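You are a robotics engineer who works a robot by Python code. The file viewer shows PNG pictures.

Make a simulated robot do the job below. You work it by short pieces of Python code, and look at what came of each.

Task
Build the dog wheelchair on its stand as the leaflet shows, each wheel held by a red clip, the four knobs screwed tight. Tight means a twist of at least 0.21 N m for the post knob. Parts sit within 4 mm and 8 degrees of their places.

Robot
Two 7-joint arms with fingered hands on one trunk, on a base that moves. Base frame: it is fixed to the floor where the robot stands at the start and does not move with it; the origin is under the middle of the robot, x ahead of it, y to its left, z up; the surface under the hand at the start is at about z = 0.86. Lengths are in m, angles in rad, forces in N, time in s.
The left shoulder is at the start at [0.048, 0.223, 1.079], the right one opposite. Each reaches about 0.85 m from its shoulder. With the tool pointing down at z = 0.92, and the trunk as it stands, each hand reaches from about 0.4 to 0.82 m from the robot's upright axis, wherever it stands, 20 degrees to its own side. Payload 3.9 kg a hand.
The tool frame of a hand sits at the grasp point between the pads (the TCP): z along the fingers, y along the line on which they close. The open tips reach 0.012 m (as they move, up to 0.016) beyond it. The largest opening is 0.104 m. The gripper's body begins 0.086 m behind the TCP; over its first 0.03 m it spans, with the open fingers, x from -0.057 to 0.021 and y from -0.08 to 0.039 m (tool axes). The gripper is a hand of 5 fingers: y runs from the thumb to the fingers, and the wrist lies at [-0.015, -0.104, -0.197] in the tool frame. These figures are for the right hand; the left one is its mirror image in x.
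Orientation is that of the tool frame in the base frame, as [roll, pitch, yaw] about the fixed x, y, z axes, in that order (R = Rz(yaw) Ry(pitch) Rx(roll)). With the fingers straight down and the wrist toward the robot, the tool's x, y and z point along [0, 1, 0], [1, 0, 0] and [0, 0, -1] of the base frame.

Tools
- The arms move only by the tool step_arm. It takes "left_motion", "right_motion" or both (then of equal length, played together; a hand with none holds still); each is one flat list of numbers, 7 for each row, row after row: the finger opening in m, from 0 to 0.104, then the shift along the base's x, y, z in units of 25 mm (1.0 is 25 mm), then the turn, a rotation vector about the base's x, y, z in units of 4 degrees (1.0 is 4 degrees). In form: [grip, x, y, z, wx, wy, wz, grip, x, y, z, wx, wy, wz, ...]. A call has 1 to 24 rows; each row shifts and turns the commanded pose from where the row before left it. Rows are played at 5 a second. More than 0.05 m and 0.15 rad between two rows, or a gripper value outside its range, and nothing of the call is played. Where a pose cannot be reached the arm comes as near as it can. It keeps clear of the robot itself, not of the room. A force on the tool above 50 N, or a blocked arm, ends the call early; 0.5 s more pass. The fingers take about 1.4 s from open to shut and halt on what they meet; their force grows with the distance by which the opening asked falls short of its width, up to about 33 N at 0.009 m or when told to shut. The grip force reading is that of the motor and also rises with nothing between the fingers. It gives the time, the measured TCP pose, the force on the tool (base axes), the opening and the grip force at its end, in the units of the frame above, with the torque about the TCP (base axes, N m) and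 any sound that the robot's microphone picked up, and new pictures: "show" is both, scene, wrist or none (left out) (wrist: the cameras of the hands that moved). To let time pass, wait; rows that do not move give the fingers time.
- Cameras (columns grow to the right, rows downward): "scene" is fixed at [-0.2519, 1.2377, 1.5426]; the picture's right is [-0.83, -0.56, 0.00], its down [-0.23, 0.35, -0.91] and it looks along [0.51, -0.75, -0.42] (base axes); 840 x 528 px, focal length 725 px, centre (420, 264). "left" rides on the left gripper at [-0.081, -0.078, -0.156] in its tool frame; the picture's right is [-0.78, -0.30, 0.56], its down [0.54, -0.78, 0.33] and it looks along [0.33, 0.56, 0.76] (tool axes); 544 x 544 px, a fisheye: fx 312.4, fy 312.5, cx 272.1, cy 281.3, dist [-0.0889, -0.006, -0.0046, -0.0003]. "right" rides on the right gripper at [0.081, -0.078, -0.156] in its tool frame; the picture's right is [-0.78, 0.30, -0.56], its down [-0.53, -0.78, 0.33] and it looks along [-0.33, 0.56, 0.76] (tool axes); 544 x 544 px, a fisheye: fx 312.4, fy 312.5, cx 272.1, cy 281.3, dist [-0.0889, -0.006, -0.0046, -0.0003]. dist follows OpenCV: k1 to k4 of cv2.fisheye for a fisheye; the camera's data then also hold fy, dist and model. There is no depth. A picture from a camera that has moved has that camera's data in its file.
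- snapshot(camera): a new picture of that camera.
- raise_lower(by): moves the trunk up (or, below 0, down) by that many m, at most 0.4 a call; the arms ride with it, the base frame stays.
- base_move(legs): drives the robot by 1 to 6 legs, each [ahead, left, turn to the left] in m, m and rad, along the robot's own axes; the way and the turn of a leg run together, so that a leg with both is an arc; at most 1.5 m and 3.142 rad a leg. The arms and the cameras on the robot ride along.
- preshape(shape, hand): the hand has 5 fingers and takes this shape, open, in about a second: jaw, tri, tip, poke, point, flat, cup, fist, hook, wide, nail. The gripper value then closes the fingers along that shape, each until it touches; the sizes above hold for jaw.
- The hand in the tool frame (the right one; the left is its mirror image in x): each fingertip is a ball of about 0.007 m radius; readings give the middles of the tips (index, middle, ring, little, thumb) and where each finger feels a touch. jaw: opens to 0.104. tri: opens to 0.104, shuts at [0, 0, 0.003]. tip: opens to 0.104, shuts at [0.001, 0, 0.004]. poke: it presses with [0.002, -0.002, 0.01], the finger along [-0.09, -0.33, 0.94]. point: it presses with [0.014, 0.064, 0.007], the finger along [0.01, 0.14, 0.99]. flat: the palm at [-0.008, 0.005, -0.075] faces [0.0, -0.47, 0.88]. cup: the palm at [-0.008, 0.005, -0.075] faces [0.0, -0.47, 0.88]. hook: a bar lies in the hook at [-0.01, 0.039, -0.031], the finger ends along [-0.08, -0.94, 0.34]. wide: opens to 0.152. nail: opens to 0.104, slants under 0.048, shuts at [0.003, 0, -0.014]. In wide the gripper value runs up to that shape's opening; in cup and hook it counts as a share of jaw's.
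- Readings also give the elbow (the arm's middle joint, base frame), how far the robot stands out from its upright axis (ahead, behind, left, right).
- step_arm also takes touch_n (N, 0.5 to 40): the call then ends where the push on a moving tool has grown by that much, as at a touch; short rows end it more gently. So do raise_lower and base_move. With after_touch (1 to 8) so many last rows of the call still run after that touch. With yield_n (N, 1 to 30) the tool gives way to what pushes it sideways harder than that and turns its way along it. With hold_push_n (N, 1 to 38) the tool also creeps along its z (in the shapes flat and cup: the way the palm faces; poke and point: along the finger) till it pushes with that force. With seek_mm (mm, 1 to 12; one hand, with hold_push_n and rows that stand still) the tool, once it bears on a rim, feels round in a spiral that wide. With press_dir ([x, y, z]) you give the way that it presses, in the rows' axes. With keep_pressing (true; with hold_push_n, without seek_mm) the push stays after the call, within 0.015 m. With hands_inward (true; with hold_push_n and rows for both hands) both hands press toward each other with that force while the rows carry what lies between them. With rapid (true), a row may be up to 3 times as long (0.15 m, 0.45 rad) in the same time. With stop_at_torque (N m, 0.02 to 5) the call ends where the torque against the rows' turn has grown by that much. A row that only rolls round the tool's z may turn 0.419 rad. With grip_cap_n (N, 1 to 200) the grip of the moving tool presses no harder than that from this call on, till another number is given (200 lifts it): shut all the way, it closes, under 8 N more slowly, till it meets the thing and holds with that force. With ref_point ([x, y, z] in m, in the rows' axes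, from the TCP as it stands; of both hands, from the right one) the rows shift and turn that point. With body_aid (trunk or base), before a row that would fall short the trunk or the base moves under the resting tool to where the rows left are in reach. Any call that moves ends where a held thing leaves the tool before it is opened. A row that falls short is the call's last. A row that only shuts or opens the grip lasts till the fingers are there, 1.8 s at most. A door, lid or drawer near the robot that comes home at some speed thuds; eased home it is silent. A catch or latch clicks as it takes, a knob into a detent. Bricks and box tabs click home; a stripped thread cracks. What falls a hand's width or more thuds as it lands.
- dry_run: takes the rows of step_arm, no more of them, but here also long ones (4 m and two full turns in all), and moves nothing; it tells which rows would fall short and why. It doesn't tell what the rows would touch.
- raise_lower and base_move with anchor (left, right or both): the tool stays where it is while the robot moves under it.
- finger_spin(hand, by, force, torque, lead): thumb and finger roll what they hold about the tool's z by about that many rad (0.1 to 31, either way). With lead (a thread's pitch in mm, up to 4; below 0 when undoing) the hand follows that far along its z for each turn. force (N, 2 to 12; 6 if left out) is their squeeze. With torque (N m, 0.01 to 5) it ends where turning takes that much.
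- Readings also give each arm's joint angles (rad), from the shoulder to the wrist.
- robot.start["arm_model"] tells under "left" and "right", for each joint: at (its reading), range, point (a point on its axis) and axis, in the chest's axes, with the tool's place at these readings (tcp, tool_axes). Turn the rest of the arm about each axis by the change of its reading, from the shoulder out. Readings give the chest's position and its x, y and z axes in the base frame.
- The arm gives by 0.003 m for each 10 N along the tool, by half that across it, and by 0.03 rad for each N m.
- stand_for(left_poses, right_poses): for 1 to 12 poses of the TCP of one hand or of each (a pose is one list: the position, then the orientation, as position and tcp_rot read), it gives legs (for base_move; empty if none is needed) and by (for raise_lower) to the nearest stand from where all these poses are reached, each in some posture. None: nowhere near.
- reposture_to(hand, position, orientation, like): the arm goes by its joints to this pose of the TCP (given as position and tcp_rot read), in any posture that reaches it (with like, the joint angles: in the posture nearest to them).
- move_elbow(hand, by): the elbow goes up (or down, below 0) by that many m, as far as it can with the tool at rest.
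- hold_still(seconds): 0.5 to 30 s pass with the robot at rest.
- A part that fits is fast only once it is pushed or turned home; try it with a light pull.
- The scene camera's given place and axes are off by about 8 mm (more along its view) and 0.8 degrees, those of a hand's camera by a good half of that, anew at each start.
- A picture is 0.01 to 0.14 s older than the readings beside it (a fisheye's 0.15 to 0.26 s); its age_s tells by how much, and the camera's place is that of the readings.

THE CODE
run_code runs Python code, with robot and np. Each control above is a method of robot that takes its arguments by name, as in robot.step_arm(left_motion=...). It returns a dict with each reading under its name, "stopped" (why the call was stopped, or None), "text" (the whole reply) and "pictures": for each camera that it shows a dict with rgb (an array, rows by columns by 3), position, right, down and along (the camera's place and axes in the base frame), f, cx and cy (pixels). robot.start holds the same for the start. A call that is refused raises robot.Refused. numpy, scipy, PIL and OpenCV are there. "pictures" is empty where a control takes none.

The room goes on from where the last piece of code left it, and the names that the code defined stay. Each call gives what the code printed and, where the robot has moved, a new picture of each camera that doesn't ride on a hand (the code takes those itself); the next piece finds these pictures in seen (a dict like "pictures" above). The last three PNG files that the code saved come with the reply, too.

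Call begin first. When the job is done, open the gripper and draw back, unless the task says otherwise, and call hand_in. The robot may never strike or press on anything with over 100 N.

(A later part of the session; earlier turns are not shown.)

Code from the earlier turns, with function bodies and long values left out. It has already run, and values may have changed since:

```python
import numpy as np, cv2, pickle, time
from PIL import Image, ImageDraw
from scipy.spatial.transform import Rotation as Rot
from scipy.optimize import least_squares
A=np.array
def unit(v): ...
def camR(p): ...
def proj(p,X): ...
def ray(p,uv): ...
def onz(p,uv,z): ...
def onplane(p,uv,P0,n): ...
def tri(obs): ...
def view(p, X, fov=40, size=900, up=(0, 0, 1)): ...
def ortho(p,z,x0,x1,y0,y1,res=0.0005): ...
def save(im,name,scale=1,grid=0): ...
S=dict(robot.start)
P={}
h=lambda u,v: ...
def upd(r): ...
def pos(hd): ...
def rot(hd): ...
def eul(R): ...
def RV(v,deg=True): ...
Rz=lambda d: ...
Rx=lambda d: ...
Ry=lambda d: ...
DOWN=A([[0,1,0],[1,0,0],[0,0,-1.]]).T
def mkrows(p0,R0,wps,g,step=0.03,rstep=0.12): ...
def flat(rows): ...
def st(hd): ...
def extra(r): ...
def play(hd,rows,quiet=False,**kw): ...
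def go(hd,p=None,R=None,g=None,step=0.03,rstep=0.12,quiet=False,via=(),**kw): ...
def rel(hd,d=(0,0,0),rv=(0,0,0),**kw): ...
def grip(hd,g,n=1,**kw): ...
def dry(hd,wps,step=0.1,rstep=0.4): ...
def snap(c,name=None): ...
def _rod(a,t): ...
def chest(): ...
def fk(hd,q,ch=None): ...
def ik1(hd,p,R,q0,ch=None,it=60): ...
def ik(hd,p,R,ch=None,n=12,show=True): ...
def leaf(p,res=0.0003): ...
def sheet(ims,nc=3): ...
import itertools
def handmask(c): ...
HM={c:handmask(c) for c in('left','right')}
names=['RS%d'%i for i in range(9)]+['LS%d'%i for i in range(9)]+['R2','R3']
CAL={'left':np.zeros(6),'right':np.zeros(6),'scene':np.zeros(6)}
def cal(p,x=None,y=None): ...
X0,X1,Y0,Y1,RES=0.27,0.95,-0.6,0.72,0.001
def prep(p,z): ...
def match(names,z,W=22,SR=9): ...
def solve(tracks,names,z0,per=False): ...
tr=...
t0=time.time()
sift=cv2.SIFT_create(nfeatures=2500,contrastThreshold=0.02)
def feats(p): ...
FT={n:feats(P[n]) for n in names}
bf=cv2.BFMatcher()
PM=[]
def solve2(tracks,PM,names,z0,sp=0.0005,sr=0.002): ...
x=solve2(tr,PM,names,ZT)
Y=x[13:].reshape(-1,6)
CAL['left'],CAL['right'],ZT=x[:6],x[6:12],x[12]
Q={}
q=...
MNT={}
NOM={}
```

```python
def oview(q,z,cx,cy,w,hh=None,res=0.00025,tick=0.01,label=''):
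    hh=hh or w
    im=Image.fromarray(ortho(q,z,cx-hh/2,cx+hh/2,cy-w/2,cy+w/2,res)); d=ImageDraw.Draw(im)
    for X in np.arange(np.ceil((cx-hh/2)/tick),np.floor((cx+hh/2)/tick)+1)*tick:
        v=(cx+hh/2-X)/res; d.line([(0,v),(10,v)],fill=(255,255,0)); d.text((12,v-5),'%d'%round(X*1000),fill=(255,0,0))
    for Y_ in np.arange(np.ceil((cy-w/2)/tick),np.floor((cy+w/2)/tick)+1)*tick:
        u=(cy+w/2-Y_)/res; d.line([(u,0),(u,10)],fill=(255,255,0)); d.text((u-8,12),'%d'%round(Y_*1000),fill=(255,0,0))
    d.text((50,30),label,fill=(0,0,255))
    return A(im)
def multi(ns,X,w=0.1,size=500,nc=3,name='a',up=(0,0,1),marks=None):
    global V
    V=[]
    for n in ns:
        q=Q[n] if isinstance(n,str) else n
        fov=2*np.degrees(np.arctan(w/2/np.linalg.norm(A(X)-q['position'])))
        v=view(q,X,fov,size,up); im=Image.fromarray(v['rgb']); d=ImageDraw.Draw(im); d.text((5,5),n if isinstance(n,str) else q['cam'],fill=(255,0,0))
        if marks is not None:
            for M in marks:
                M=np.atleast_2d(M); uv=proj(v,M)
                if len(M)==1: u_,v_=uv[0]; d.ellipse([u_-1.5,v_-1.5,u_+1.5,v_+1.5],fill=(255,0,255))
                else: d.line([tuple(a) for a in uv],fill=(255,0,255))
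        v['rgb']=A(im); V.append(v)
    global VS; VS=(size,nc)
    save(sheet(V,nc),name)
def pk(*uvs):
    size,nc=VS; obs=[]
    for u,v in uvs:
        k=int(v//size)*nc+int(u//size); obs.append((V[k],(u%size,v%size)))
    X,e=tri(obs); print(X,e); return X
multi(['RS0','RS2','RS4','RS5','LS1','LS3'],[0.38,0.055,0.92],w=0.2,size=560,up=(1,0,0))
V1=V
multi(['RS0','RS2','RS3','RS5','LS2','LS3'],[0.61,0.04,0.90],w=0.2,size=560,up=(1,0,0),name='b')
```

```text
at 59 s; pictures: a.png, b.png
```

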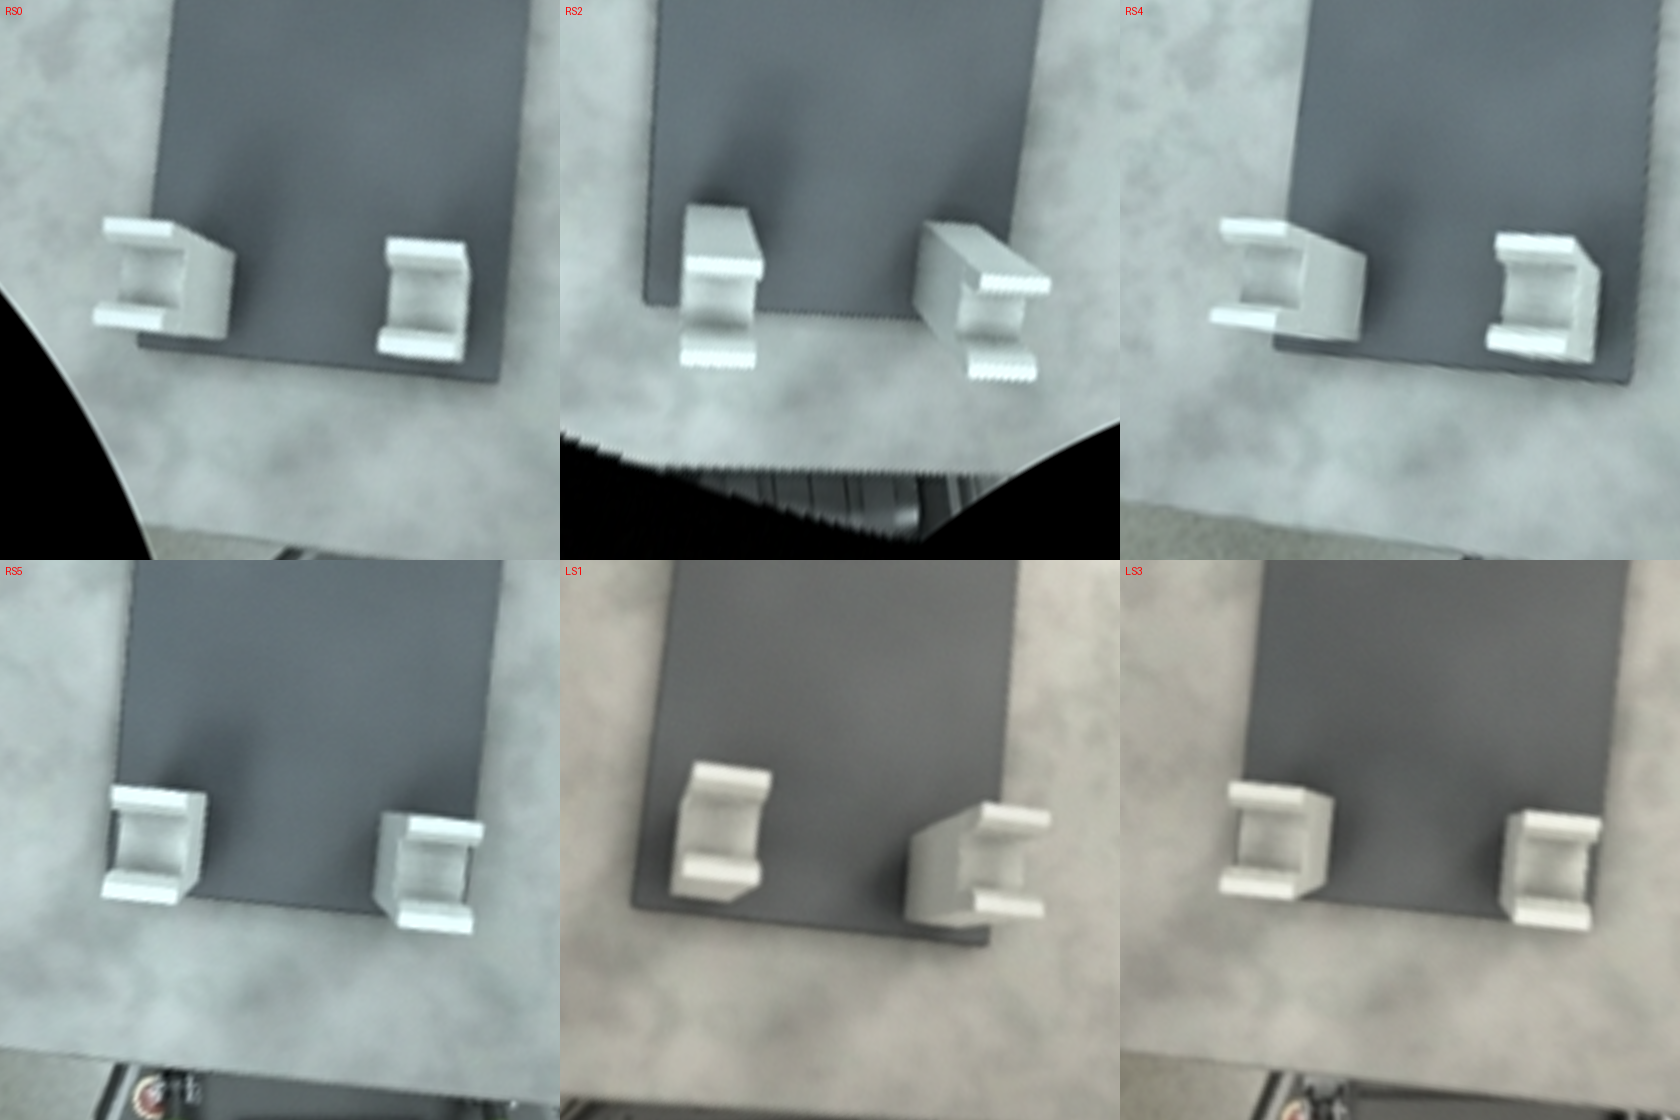

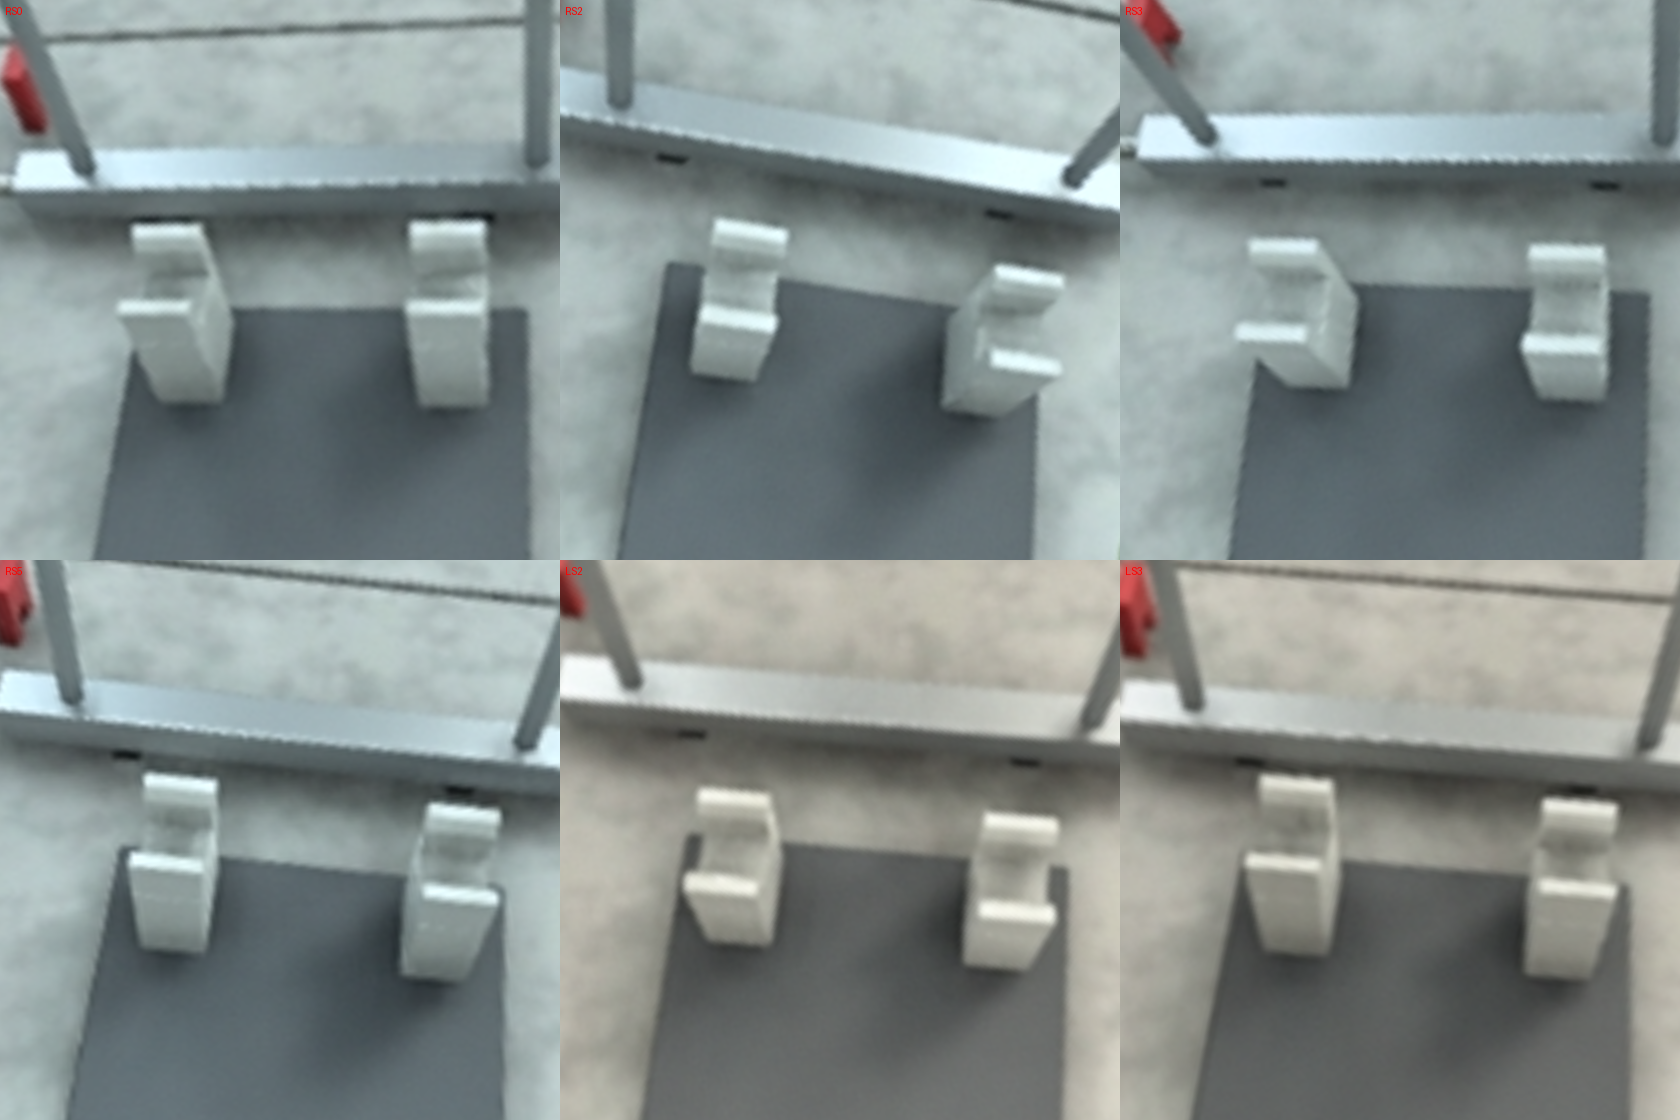

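```python
V2=V
print('far lips')
f1=pk((167,232),(750,231),(1283,247),(180,784),(733,799),(1295,786))
f2=pk((155,307),(740,320),(1270,333),(165,862),(720,883),(1281,862))
f3=pk((448,229),(1029,277),(1567,254),(463,815),(1021,825),(1579,812))
f4=pk((444,304),(1026,362),(1562,344),(460,893),(1017,912),(1577,889))
V=V1
print('near lips')
n1=pk((138,227),(724,266),(1253,228),(149,798),(732,774),(1265,795))
n2=pk((128,317),(717,359),(1243,318),(140,892),(722,869),(1256,888))
n3=pk((426,248),(1015,283),(1534,244),(446,826),(1016,816),(1563,822))
n4=pk((417,348),(1002,373),(1525,343),(436,924),(1009,908),(1552,920))
print('plate'); pk((138,347),(644,302),(1274,348),(632,908)); pk((498,381),(1630,382),(989,944))
for a in [(f1+f2)/2,(f3+f4)/2,(n1+n2)/2,(n3+n4)/2]: print(a)
P['S0']['cam']='scene'
NOM={}
for c in('left','right'):
    ns=[n for n in P if P[n]['cam']==c]
    NOM[c]=(A([(P[n]['position']-P[n]['tp'])@P[n]['tR'] for n in ns]).mean(0),Rot.from_matrix([P[n]['tR'].T@camR(P[n]) for n in ns]).mean().as_matrix())
def avg(p):
    if p['cam']=='scene' or p.get('avg'): return p
    t,R=NOM[p['cam']]; p['position']=(p['position']+p['tp']+p['tR']@t)/2
    p['right'],p['down'],p['along']=Rot.from_matrix([camR(p),p['tR']@R]).mean(weights=[0.6,0.4]).as_matrix().T; p['avg']=True; return p
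for n in P: avg(P[n])
x=solve2(tr,PM,names,ZT,0.00045,0.0008); print(x[:13]); Y=x[13:].reshape(-1,6); print(Y.std(0))
CAL['left'],CAL['right'],ZT=x[:6],x[6:12],x[12]
for k,n in enumerate(names):
    p=P[n]; q=cal(p); Ry_=RV(Y[k,3:],False); q['position']=p['tp']+Ry_@(q['position']-p['tp'])+Y[k,:3]; q['right'],q['down'],q['along']=(Ry_@camR(q)).T
    if k%4==0: print(q['position']-Q[n]['position'])
    Q[n]=q
for c in NOM:
    t,R=NOM[c]; MNT[c]=(t+R@CAL[c][:3],R@RV(CAL[c][3:],False)); print(MNT[c])
def prepq(q):
    g=cv2.cvtColor(q['rgb'],cv2.COLOR_RGB2GRAY).astype(np.float32); hsv=cv2.cvtColor(q['rgb'],cv2.COLOR_RGB2HSV)
    gb=cv2.GaussianBlur(g,(0,0),1); gr=np.hypot(cv2.Sobel(gb,-1,1,0),cv2.Sobel(gb,-1,0,1))/8
    ok=(HM[q['cam']]&(hsv[...,1]<45)&(g>120)&(gr<6)).astype(np.float32)
    q=dict(q); q['rgb']=np.log(g+5)*170; o=ortho(q,ZT,X0,X1,Y0,Y1,RES); q['rgb']=ok; m=ortho(q,ZT,X0,X1,Y0,Y1,RES)>0.9
    Y_,X_=np.meshgrid(np.arange(Y1,Y0,-RES),np.arange(X1,X0,-RES)); d=np.hypot(X_-q['position'][0],Y_-q['position'][1])
    m&=d<1.2*(q['position'][2]-ZT)
    m=cv2.erode(m.astype(np.uint8),np.ones((5,5),np.uint8)).astype(np.float32)
    o=cv2.GaussianBlur(o,(0,0),1.3); o=(o-cv2.GaussianBlur(o*m,(0,0),5)/(cv2.GaussianBlur(m,(0,0),5)+1e-6))*m
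    return o,m
st_=[prepq(Q[n]) for n in names[:18]]
stack=np.stack([np.where(m>0,o,np.nan) for o,m in st_])
import warnings
with warnings.catch_warnings():
    warnings.simplefilter('ignore'); MAP=np.nanmedian(stack,0)
MAPM=~np.isnan(MAP); MAP=np.nan_to_num(MAP).astype(np.float32)
save(np.clip(128+MAP*15,0,255).astype(np.uint8),'a')
def reg(q,W=16,SR=5,verbose=True):
    o,m=prepq(q); Xs=[];uvs=[]
    ii=cv2.erode((m*MAPM).astype(np.uint8),np.ones((2*W+1,2*W+1),np.uint8))
    for i in range(W+SR,o.shape[0]-W-SR,14):
      for j in range(W+SR,o.shape[1]-W-SR,14):
        if not ii[i,j]: continue
        c=cv2.matchTemplate(MAP[i-W-SR:i+W+SR+1,j-W-SR:j+W+SR+1],o[i-W:i+W+1,j-W:j+W+1],cv2.TM_CCOEFF_NORMED)
        a,b=np.unravel_index(c.argmax(),c.shape)
        if c.max()<0.72 or min(a,b)==0 or max(a,b)==2*SR: continue
        da=0.5*(c[a-1,b]-c[a+1,b])/(c[a-1,b]-2*c[a,b]+c[a+1,b]); db=0.5*(c[a,b-1]-c[a,b+1])/(c[a,b-1]-2*c[a,b]+c[a,b+1])
        Xw=A([X1-i*RES,Y1-j*RES,ZT]); uvs.append(Xw); Xs.append(Xw-RES*A([a+da-SR,b+db-SR,0]))
    q=dict(q)
    if len(Xs)>=8:
        Xs=A(Xs); D=A(uvs)-q['position']; C=q['position']; tp=q['tp']
        def f(y):
            R=RV(y[3:],False); c=tp+R@(C-tp)+y[:3]; d=D@R.T; X=c+d*((ZT-c[2])/d[:,2])[:,None]
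            r=((X-Xs)[:,:2]/0.0003).ravel(); return np.r_[np.sign(r)*np.sqrt(np.log1p(r*r)),y/A([.0005]*3+[.001]*3)]
        s=least_squares(f,np.r_[np.median(Xs-A(uvs),0),0,0,0],x_scale=1e-3); y=s.x; R=RV(y[3:],False)
        q['position']=tp+R@(C-tp)+y[:3]; q['right'],q['down'],q['along']=(R@camR(q)).T
        if verbose: print('  reg',len(Xs),(y*1000).round(1),'res %.2f'%(np.median(np.abs(s.fun))*0.3))
    elif verbose: print('  reg: too few',len(Xs))
    t,R=MNT[q['cam']]; q['TR']=camR(q)@R.T; q['TP']=q['position']-q['TR']@t
    return q
def look(c,name=None,wait=0.5,doreg=True):
    if wait: upd(robot.hold_still(seconds=wait))
    q=cal(avg(snap(c)))
    if c!='scene':
        if doreg: q=reg(q)
        else: t,R=MNT[c]; q['TR']=camR(q)@R.T; q['TP']=q['position']-q['TR']@t
    if name: Q[name]=q
    return q
q=look('left',wait=0); print(q['position'],Q['LS8']['position'],q['TP'])
```

```text
far lips
[0.6146 0.0753 0.9279] [0.8, 0.6, 0.3, 1.0, 0.8, 1.4]
[0.5839 0.0782 0.9287] [2.1, 2.0, 0.4, 0.8, 1.9, 1.7]
[ 0.6048 -0.0205  0.9275] [1.9, 0.9, 0.4, 0.6, 0.9, 2.5]
[ 0.5743 -0.0172  0.9288] [2.4, 0.4, 1.4, 1.0, 0.9, 2.3]
near lips
[0.3953 0.097  0.9537] [1.3, 0.2, 0.4, 1.1, 2.1, 1.8]
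[0.365  0.1    0.9544] [1.8, 1.1, 0.7, 1.0, 1.9, 1.2]
[0.3859 0.0014 0.9533] [1.2, 0.4, 1.0, 0.3, 1.2, 0.5]
[0.3546 0.0047 0.9539] [1.4, 0.4, 1.9, 1.0, 1.0, 0.5]
plate
[0.3585 0.1271 0.8651] [0.8, 1.1, 1.5, 1.8]
[ 0.3441 -0.0208  0.8658] [0.4, 0.3, 0.4]
[0.5992 0.0767 0.9283]
[ 0.5896 -0.0189  0.9281]
[0.3802 0.0985 0.9541]
[0.3702 0.003  0.9536]
med 0.4251243134023759 0.47033129883253877
sd [0.0005 0.0004 0.0007 0.0004 0.0004 0.0005 0.0005 0.0004 0.0007 0.0004 0.0004 0.0005 0.0009]
[ 0.0036  0.0008 -0.0013  0.005   0.0076  0.0028  0.0004  0.0018  0.0055 -0.0007 -0.0056 -0.0015  0.8584]
[0.0006 0.0004 0.0005 0.0007 0.0007 0.0005]
[ 0.0003  0.0002 -0.0008]
[ 0.0003  0.0001 -0.0008]
[ 0.0002 -0.     -0.0007]
[ 0.0003  0.0001 -0.0008]
[ 0.0003  0.0003 -0.0006]
(array([-0.0841, -0.0803, -0.155 ]), array([[-0.7768,  0.5393,  0.3252],
       [-0.303 , -0.7728,  0.5576],
       [ 0.552 ,  0.3346,  0.7638]]))
(array([ 0.0778, -0.0755, -0.1516]), array([[-0.7766, -0.5363, -0.3305],
       [ 0.3004, -0.7764,  0.554 ],
       [-0.5538,  0.331 ,  0.7641]]))
  reg 214 [ 0.3  0.3 -0.2 -0.4 -0.6 -0.4] res 0.09
[0.3743 0.365  1.267 ] [0.3745 0.3647 1.267 ] [0.4023 0.4784 1.1124]
at 59 s; pictures: a.png
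```

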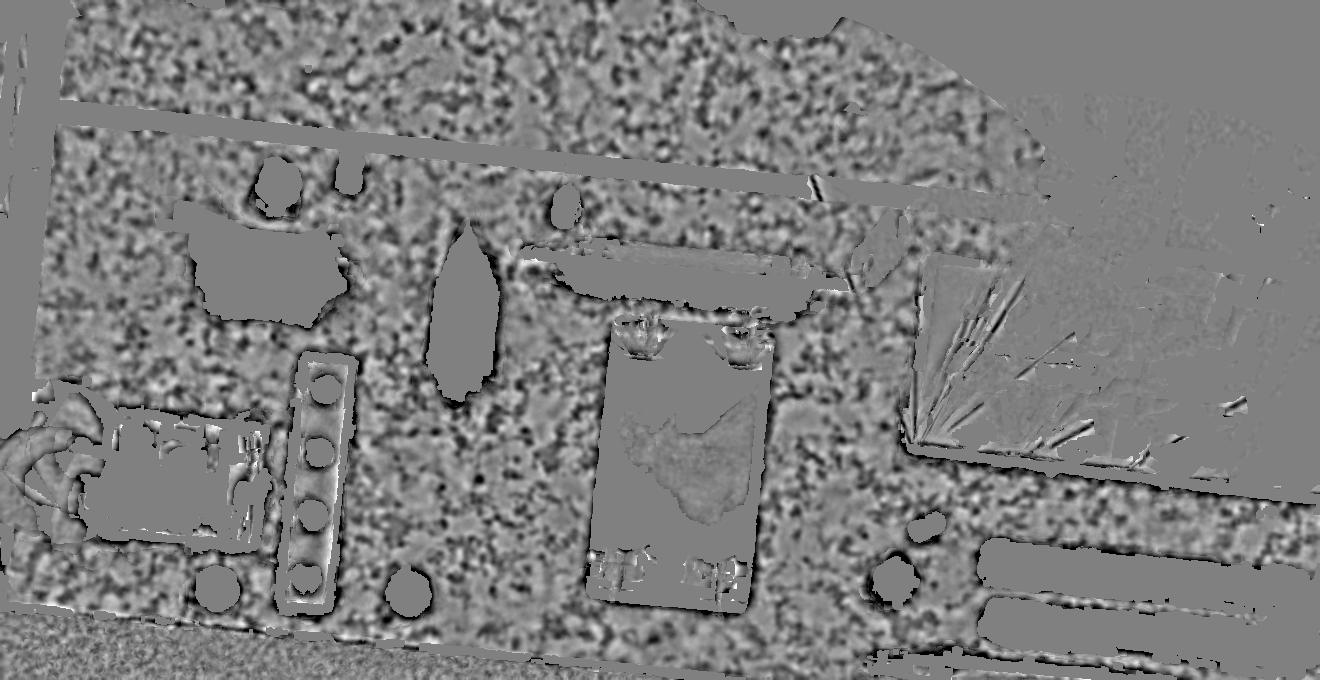

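```python
YAW=-5.68; U=Rz(YAW)@A([1,0,0.]); W_=Rz(YAW)@A([0,1,0.]); Z=A([0,0,1.])
CN=A([0.3755,0.0509,0]); CF=A([0.5947,0.0291,0])
multi(['RS0','RS2','RS3','RS5','LS2','LS4'],[0.68,0.17,0.88],w=0.14,size=560,up=(1,0,0),name='a'); V1=V
multi(['RS0','RS2','RS3','RS5','LS2','RS6'],[0.66,-0.09,0.88],w=0.14,size=560,up=(1,0,0),name='b'); V2=V
multi(['RS0','RS3','RS6','RS7','RS8','RS5'],[0.275,-0.29,0.90],w=0.42,size=560,up=(1,0,0),name='c'); V3=V
```

```text
at 59 s; pictures: a.png, b.png, c.png
```

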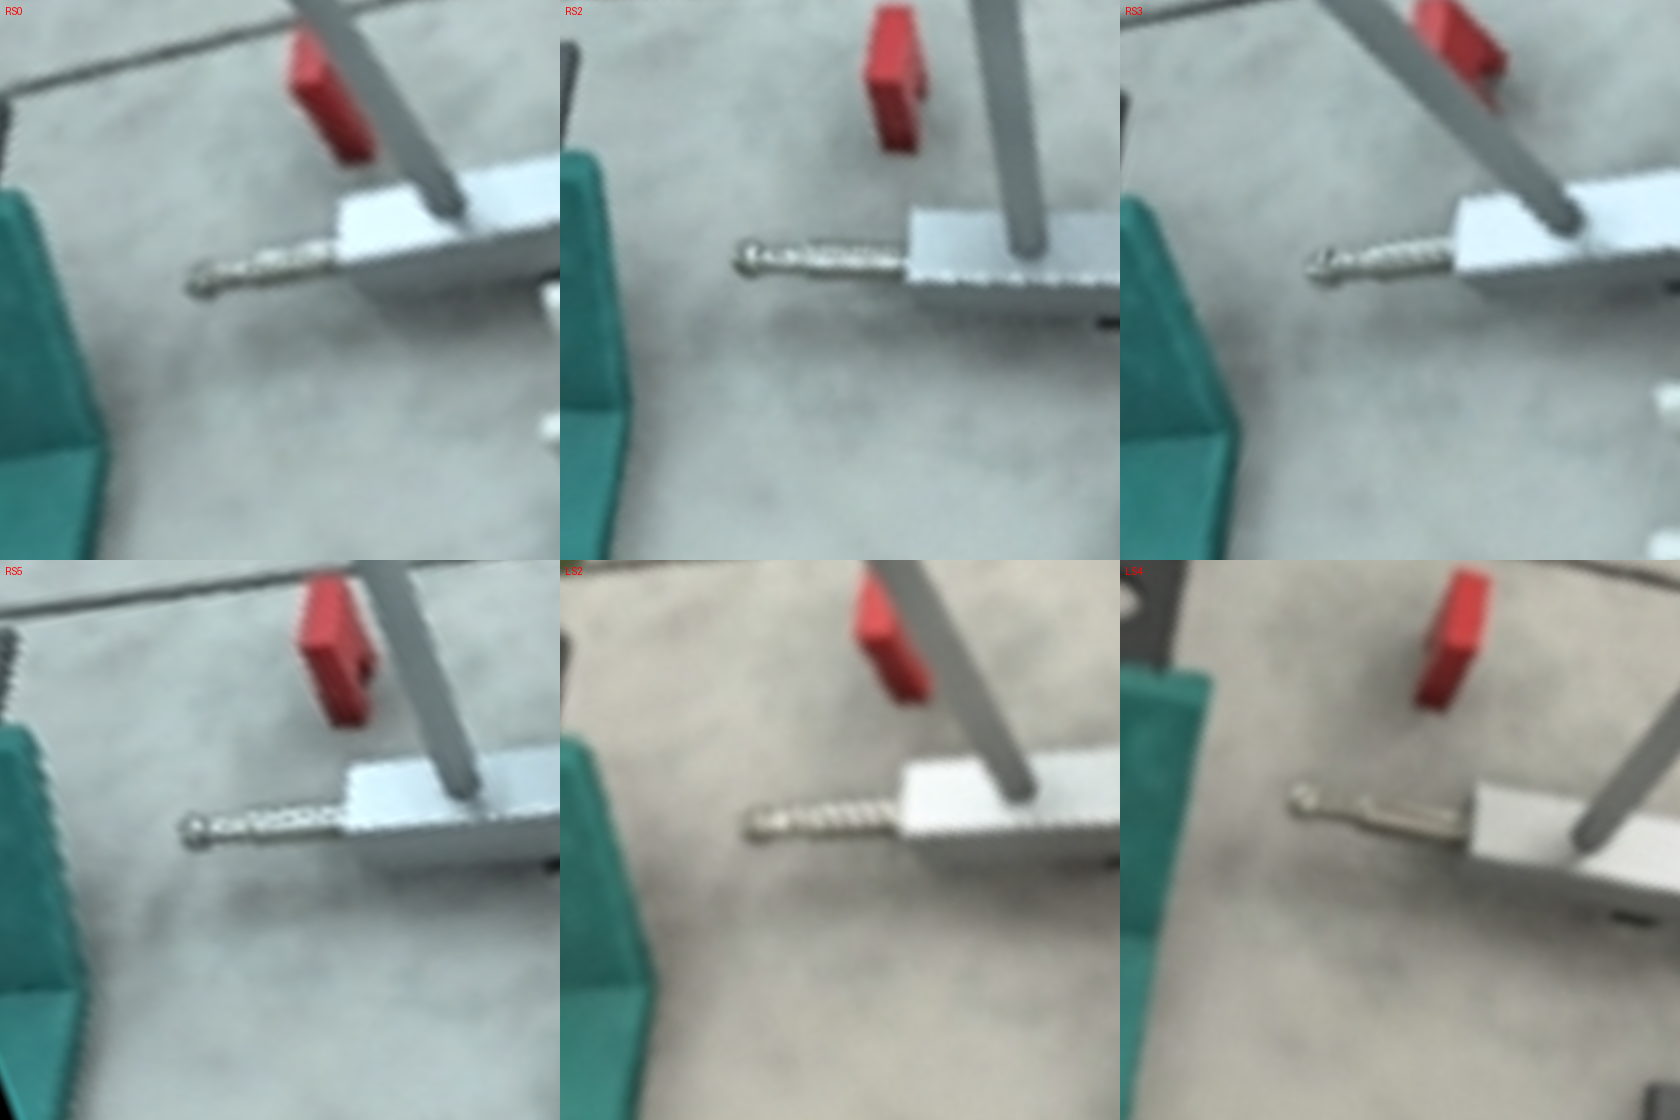

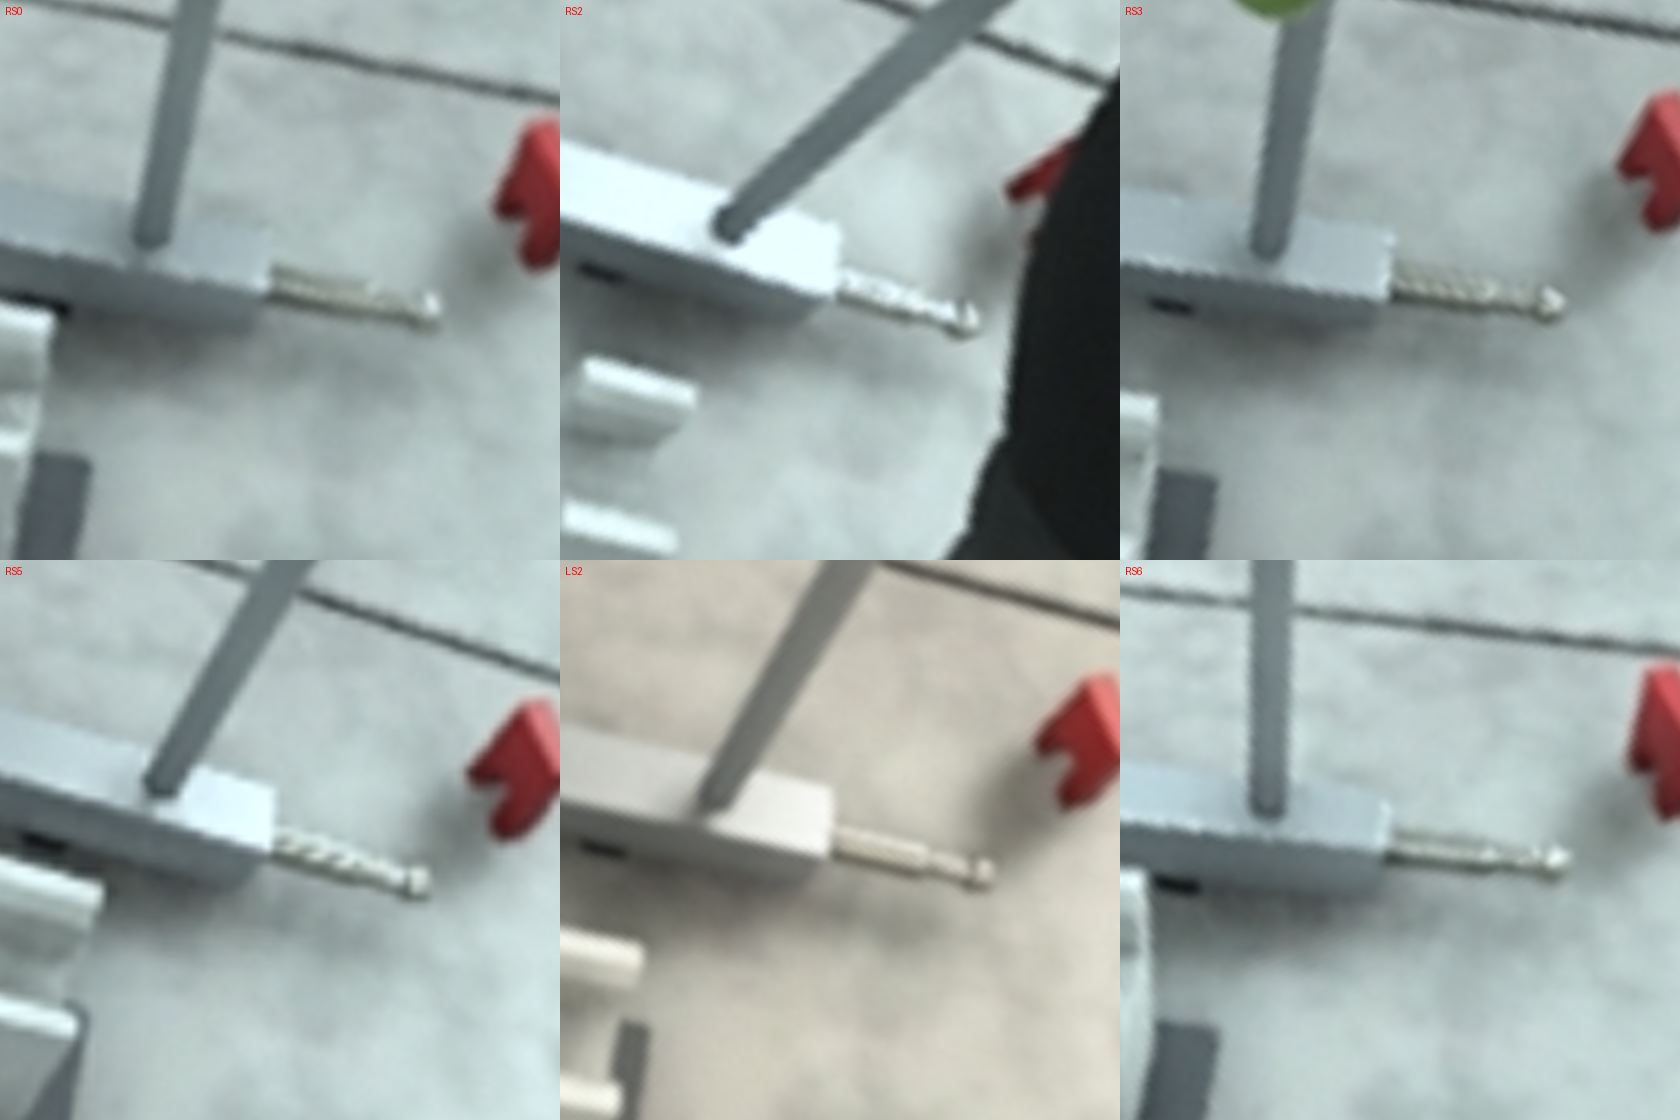

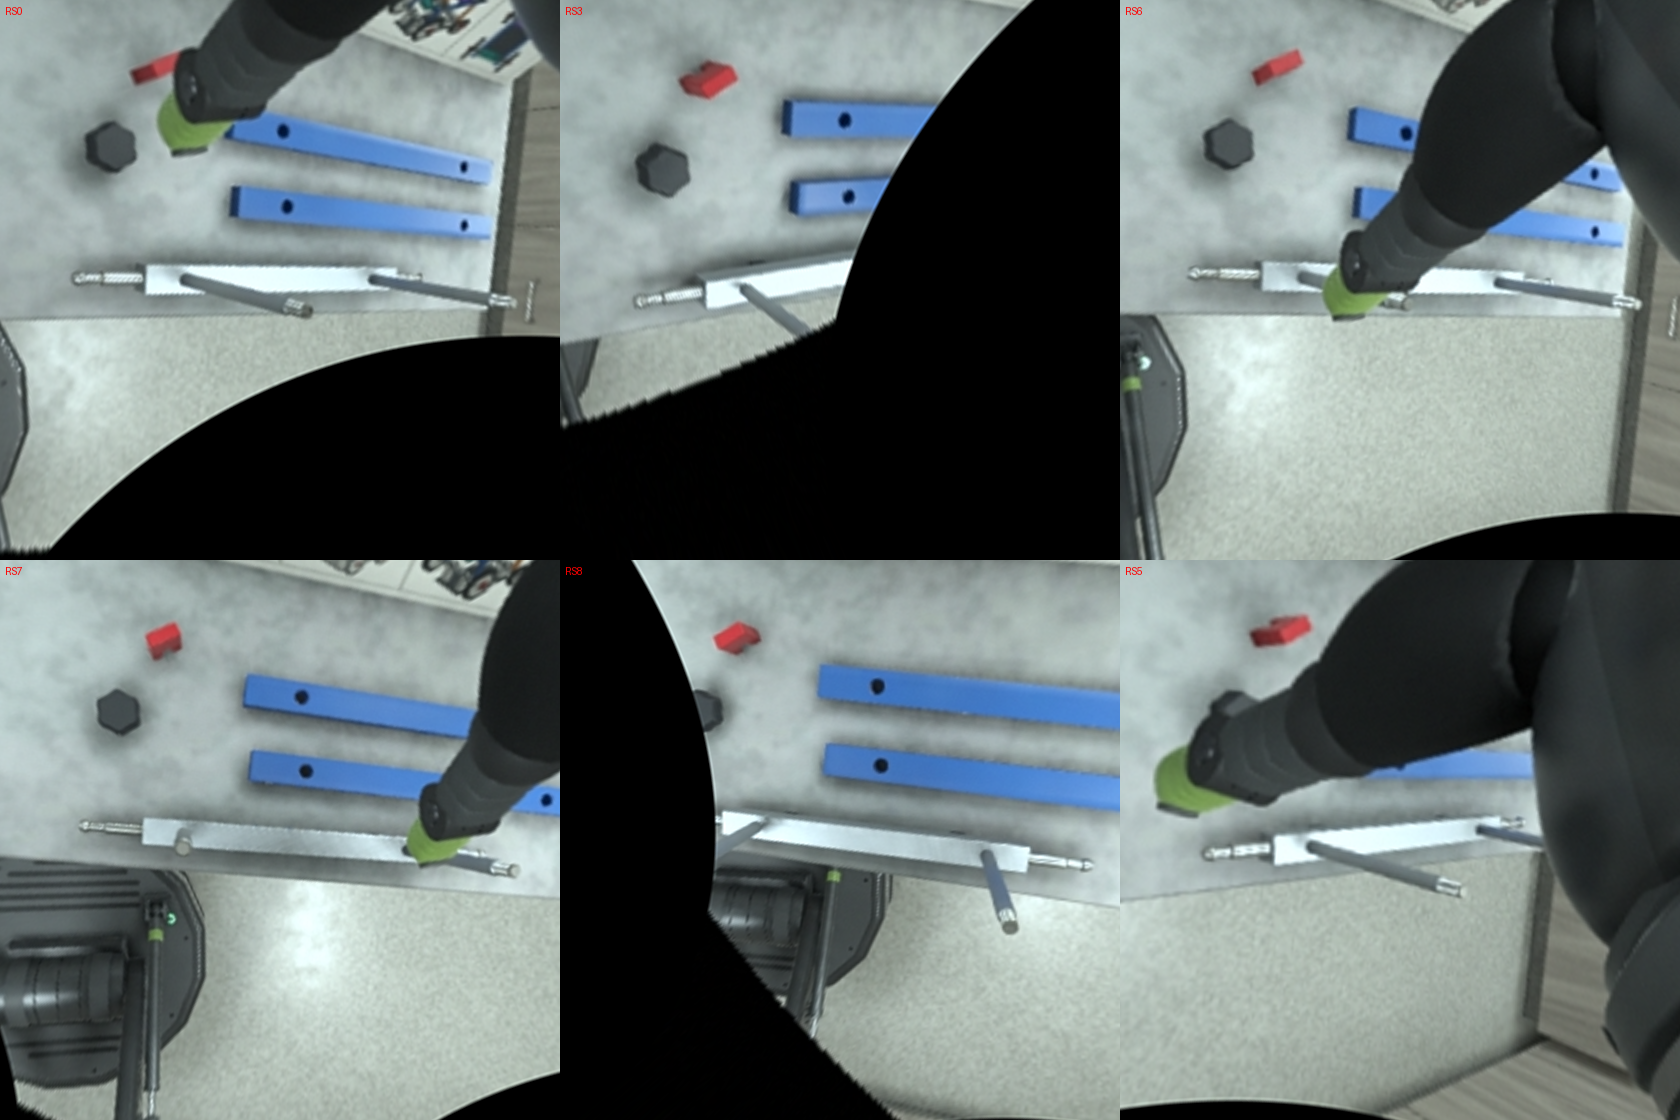

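```python
V=V1
a1=pk((341,203),(911,209),(1461,200),(349,768),(903,765),(1477,785))
a2=pk((337,264),(907,279),(1455,273),(344,834),(900,835),(1473,855))
ah=pk((203,280),(750,258),(1325,267),(196,831),(757,823),(1303,802))
pk((915,313),(1487,305),(363,867),(927,866))
V=V2
b1=pk((840,228),(1395,237),(276,791),(833,790),(1390,802))
b2=pk((836,298),(1388,305),(271,856),(829,857),(1386,846))
bh=pk((428,311),(964,319),(1549,302),(416,882),(981,873),(1554,861))
print('far axle centre',(a1+a2+b1+b2)/4,(ah+bh)/2,np.linalg.norm(ah-bh),np.linalg.norm(a1-b1),np.linalg.norm(a1-a2),np.degrees(np.arctan2(*(ah-bh)[[0,1]])))
V=V3
c1=pk((146,265),(697,277),(1262,261),(143,817),(723,811),(1274,836))
c2=pk((146,296),(707,309),(1262,291),(142,843),(1274,864))
ch=pk((78,279),(641,300),(1194,274),(86,826),(1209,853))
d1=pk((397,268),(1522,272),(1029,846),(1499,817))
ct=pk((307,312),(183,849),(1462,892))
dt=pk((514,303),(1637,303),(514,871),(1010,927))
dh=onz(V[4],(1086-560,865-560),ch[2]); print(dh,(ch+dh)/2,np.linalg.norm(ch-dh),np.degrees(np.arctan2(*(ch-dh)[[0,1]])),(ct+dt)/2)
print('rails'); 
pk((283,131),(845,120),(1406,133),(301,696),(877,686)); pk((464,167),(1594,174))
pk((287,206),(849,197),(306,771),(881,765)); pk((464,225),(1595,232),(546,799))
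multi(['RS0','RS2','RS3','RS5','LS2','LS4'],[0.68,0.125,1.04],w=0.07,size=400,name='a'); V1=V
multi(['RS0','RS6','RS5','LS2','LS3','LS1'],[0.662,-0.054,1.04],w=0.07,size=400,name='b'); V2=V
```

```text
[0.6957 0.1511 0.8842] [1.6, 2.2, 1.8, 1.9, 3.0, 1.6]
[0.676  0.1525 0.8845] [0.7, 1.4, 0.8, 2.9, 1.7, 1.1]
[0.6905 0.194  0.8759] [0.4, 0.7, 0.5, 0.7, 1.6, 2.5]
[0.6751 0.1518 0.8681] [3.5, 3.7, 3.1, 3.2]
[ 0.672  -0.0879  0.8822] [4.7, 4.9, 2.9, 2.7, 4.8]
[ 0.6516 -0.0859  0.8858] [2.0, 5.4, 2.9, 3.1, 4.1]
[ 0.6583 -0.1289  0.8759] [0.5, 2.0, 0.3, 0.6, 2.2, 1.0]
far axle centre [0.6738 0.0325 0.8842] [0.6744 0.0325 0.8759] 0.3245087414349194 0.2402417279652434 0.01976421007191536 5.701618521199918
[ 0.2921 -0.1897  0.8814] [2.5, 7.2, 1.5, 0.7, 1.9, 3.1]
[ 0.2723 -0.1888  0.8853] [1.8, 0.6, 0.3, 1.1, 0.9]
[ 0.2854 -0.1474  0.8741] [0.8, 1.4, 0.8, 0.4, 0.3]
[ 0.2721 -0.4275  0.885 ] [1.4, 0.8, 1.3, 1.3]
[ 0.2793 -0.2191  1.0246] [0.5, 0.5, 0.8]
[ 0.2652 -0.3978  1.0258] [0.9, 0.8, 1.2, 0.5]
[ 0.258  -0.4707  0.8741] [ 0.2717 -0.309   0.8741] 0.32437478265026776 4.834918695133154 [ 0.2722 -0.3084  1.0252]
rails
[ 0.3874 -0.3124  0.8727] [0.5, 0.7, 0.4, 0.8, 0.5]
[ 0.3625 -0.523   0.8791] [0.2, 0.2]
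[ 0.3287 -0.3166  0.8727] [0.4, 0.6, 0.4, 0.5]
[ 0.3063 -0.5323  0.875 ] [0.2, 0.3, 0.5]
at 59 s; pictures: a.png, b.png
```

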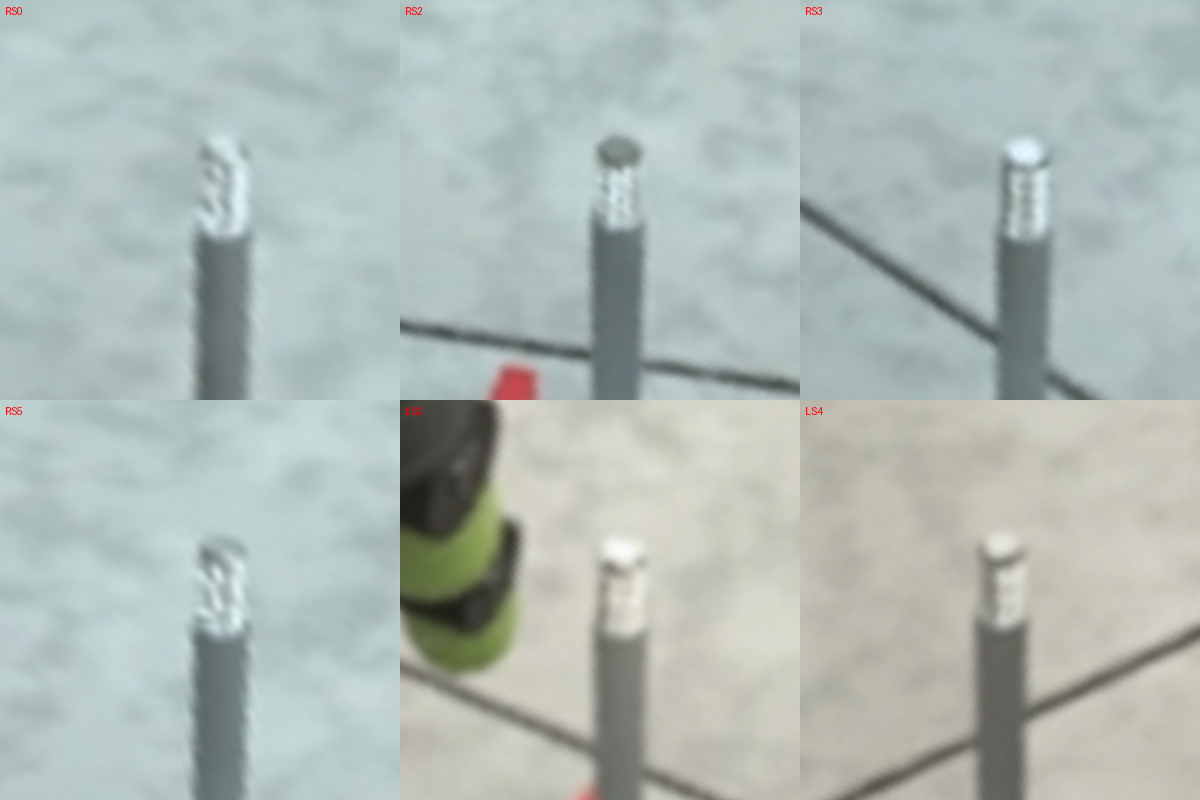

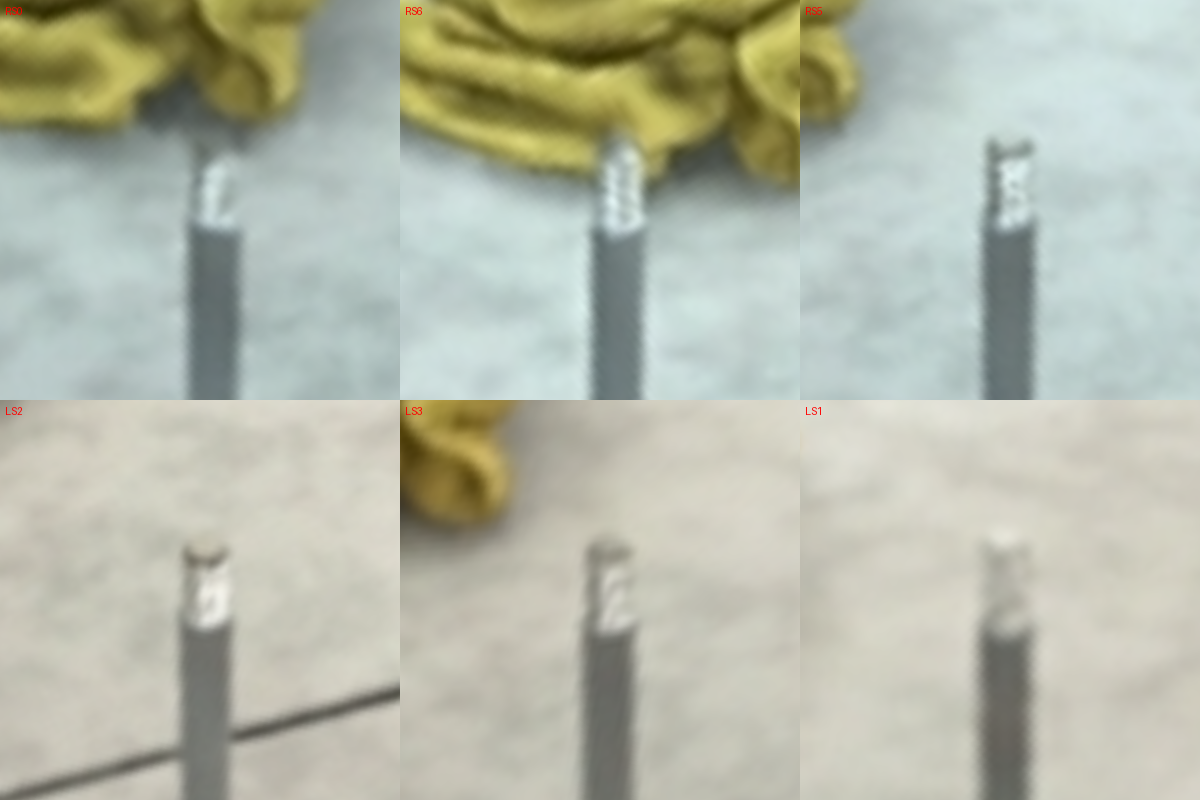

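```python
V=V1; pa=pk((222,147),(619,152),(1025,151),(221,550),(621,552),(1001,547))
V=V2; pb=pk((620,146),(1009,144),(205,549),(609,549),(1003,543)); print((pa+pb)/2,np.linalg.norm(pa-pb))
go('right',[0.45,-0.12,1.13],DOWN,via=[([0.42,-0.3,1.15],DOWN)])
go('left',[0.47,0.26,1.13],Rz(-10)@DOWN)
ims=[];ims2=[]
for shp in ['tri','tip','jaw']:
    upd(robot.preshape(shape=shp,hand='right')); print(shp,S['right_fingertips'])
    for g in [0.045,0.02]:
        grip('right',g,quiet=True); print(g,S['right_finger_gap'],S['right_fingertips'])
    ims.append(snap('right')['rgb']); ims2.append(view(cal(snap('left')),pos('right')+[0,0,0.06],45,544)['rgb'])
save(sheet(ims+ims2),'a')
```

```text
[0.6833 0.1223 1.0495] [1.4, 2.7, 4.4, 2.6, 1.5, 2.6]
[ 0.6659 -0.057   1.0484] [2.7, 2.0, 2.6, 3.4, 1.9]
[0.6746 0.0326 1.0489] 0.18015232861062136
  > right joints allow a turn about the tool's z of: [5.411, -0.873]
right p [ 0.4496 -0.118   1.1302] rv [-0.2  0.4 -0.2] F [0.2, 0.5, 0.3] T [-0.02, 0.01, 0.0] gap 0.1037 gf 0.0 q [1.9, 0.72, -1.52, 2.05, -1.87, 1.54, -1.81] stop None
  > left joints allow a turn about the tool's z of: [3.142, -2.618]
left p [0.4668 0.2597 1.1288] rv [  0.    0.  -10.2] F [-0.3, -0.6, -0.4] T [0.0, -0.04, 0.02] gap 0.1038 gf 0.0 q [1.59, 1.1, -1.2, 2.0, 1.31, -1.42, 0.7] stop None
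tri [[0.0086, 0.058, 0.0028], [-0.0086, 0.0586, 0.0039], [-0.0249, -0.0075, -0.0516], [-0.0359, -0.009, -0.0554], [0.0004, -0.0588, 0.0022]]
0.045 0.0461 [[0.0088, 0.0296, 0.0039], [-0.0095, 0.0303, 0.0038], [-0.0245, -0.0069, -0.0554], [-0.0362, -0.0084, -0.0607], [0.0003, -0.0311, 0.0017]]
0.02 0.0201 [[0.0079, 0.0166, 0.004], [-0.0095, 0.0157, 0.0027], [-0.0253, -0.0071, -0.0565], [-0.0359, -0.0083, -0.0619], [-0.001, -0.0172, 0.0033]]
tip [[0.0, 0.0578, 0.0017], [-0.0093, -0.0051, -0.0429], [-0.0248, -0.0075, -0.0549], [-0.0359, -0.0083, -0.0619], [0.0005, -0.0589, 0.0018]]
0.045 0.0447 [[0.0006, 0.0293, 0.004], [-0.0088, -0.0039, -0.0467], [-0.0255, -0.0062, -0.0559], [-0.0359, -0.0083, -0.0619], [0.0001, -0.031, 0.0026]]
0.02 0.0194 [[0.0001, 0.0161, 0.0034], [-0.0088, -0.0039, -0.0467], [-0.0252, -0.0068, -0.0552], [-0.0359, -0.0083, -0.0619], [-0.0003, -0.0181, 0.003]]
jaw [[0.0055, 0.0539, 0.0042], [-0.0108, 0.054, 0.0043], [-0.0279, 0.0514, 0.002], [-0.0425, 0.0489, -0.0153], [-0.0003, -0.0585, 0.0025]]
0.045 0.0448 [[0.0058, 0.0291, 0.004], [-0.0121, 0.0298, 0.0041], [-0.027, 0.0314, 0.0006], [-0.0442, 0.0316, -0.0115], [0.0003, -0.0298, 0.0028]]
0.02 0.0193 [[0.0059, 0.0156, 0.0044], [-0.0113, 0.0163, 0.0043], [-0.0273, 0.0174, 0.0006], [-0.0437, 0.0206, -0.0124], [0.0004, -0.0177, 0.0023]]
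at 78 s; pictures: scene, a.png
```

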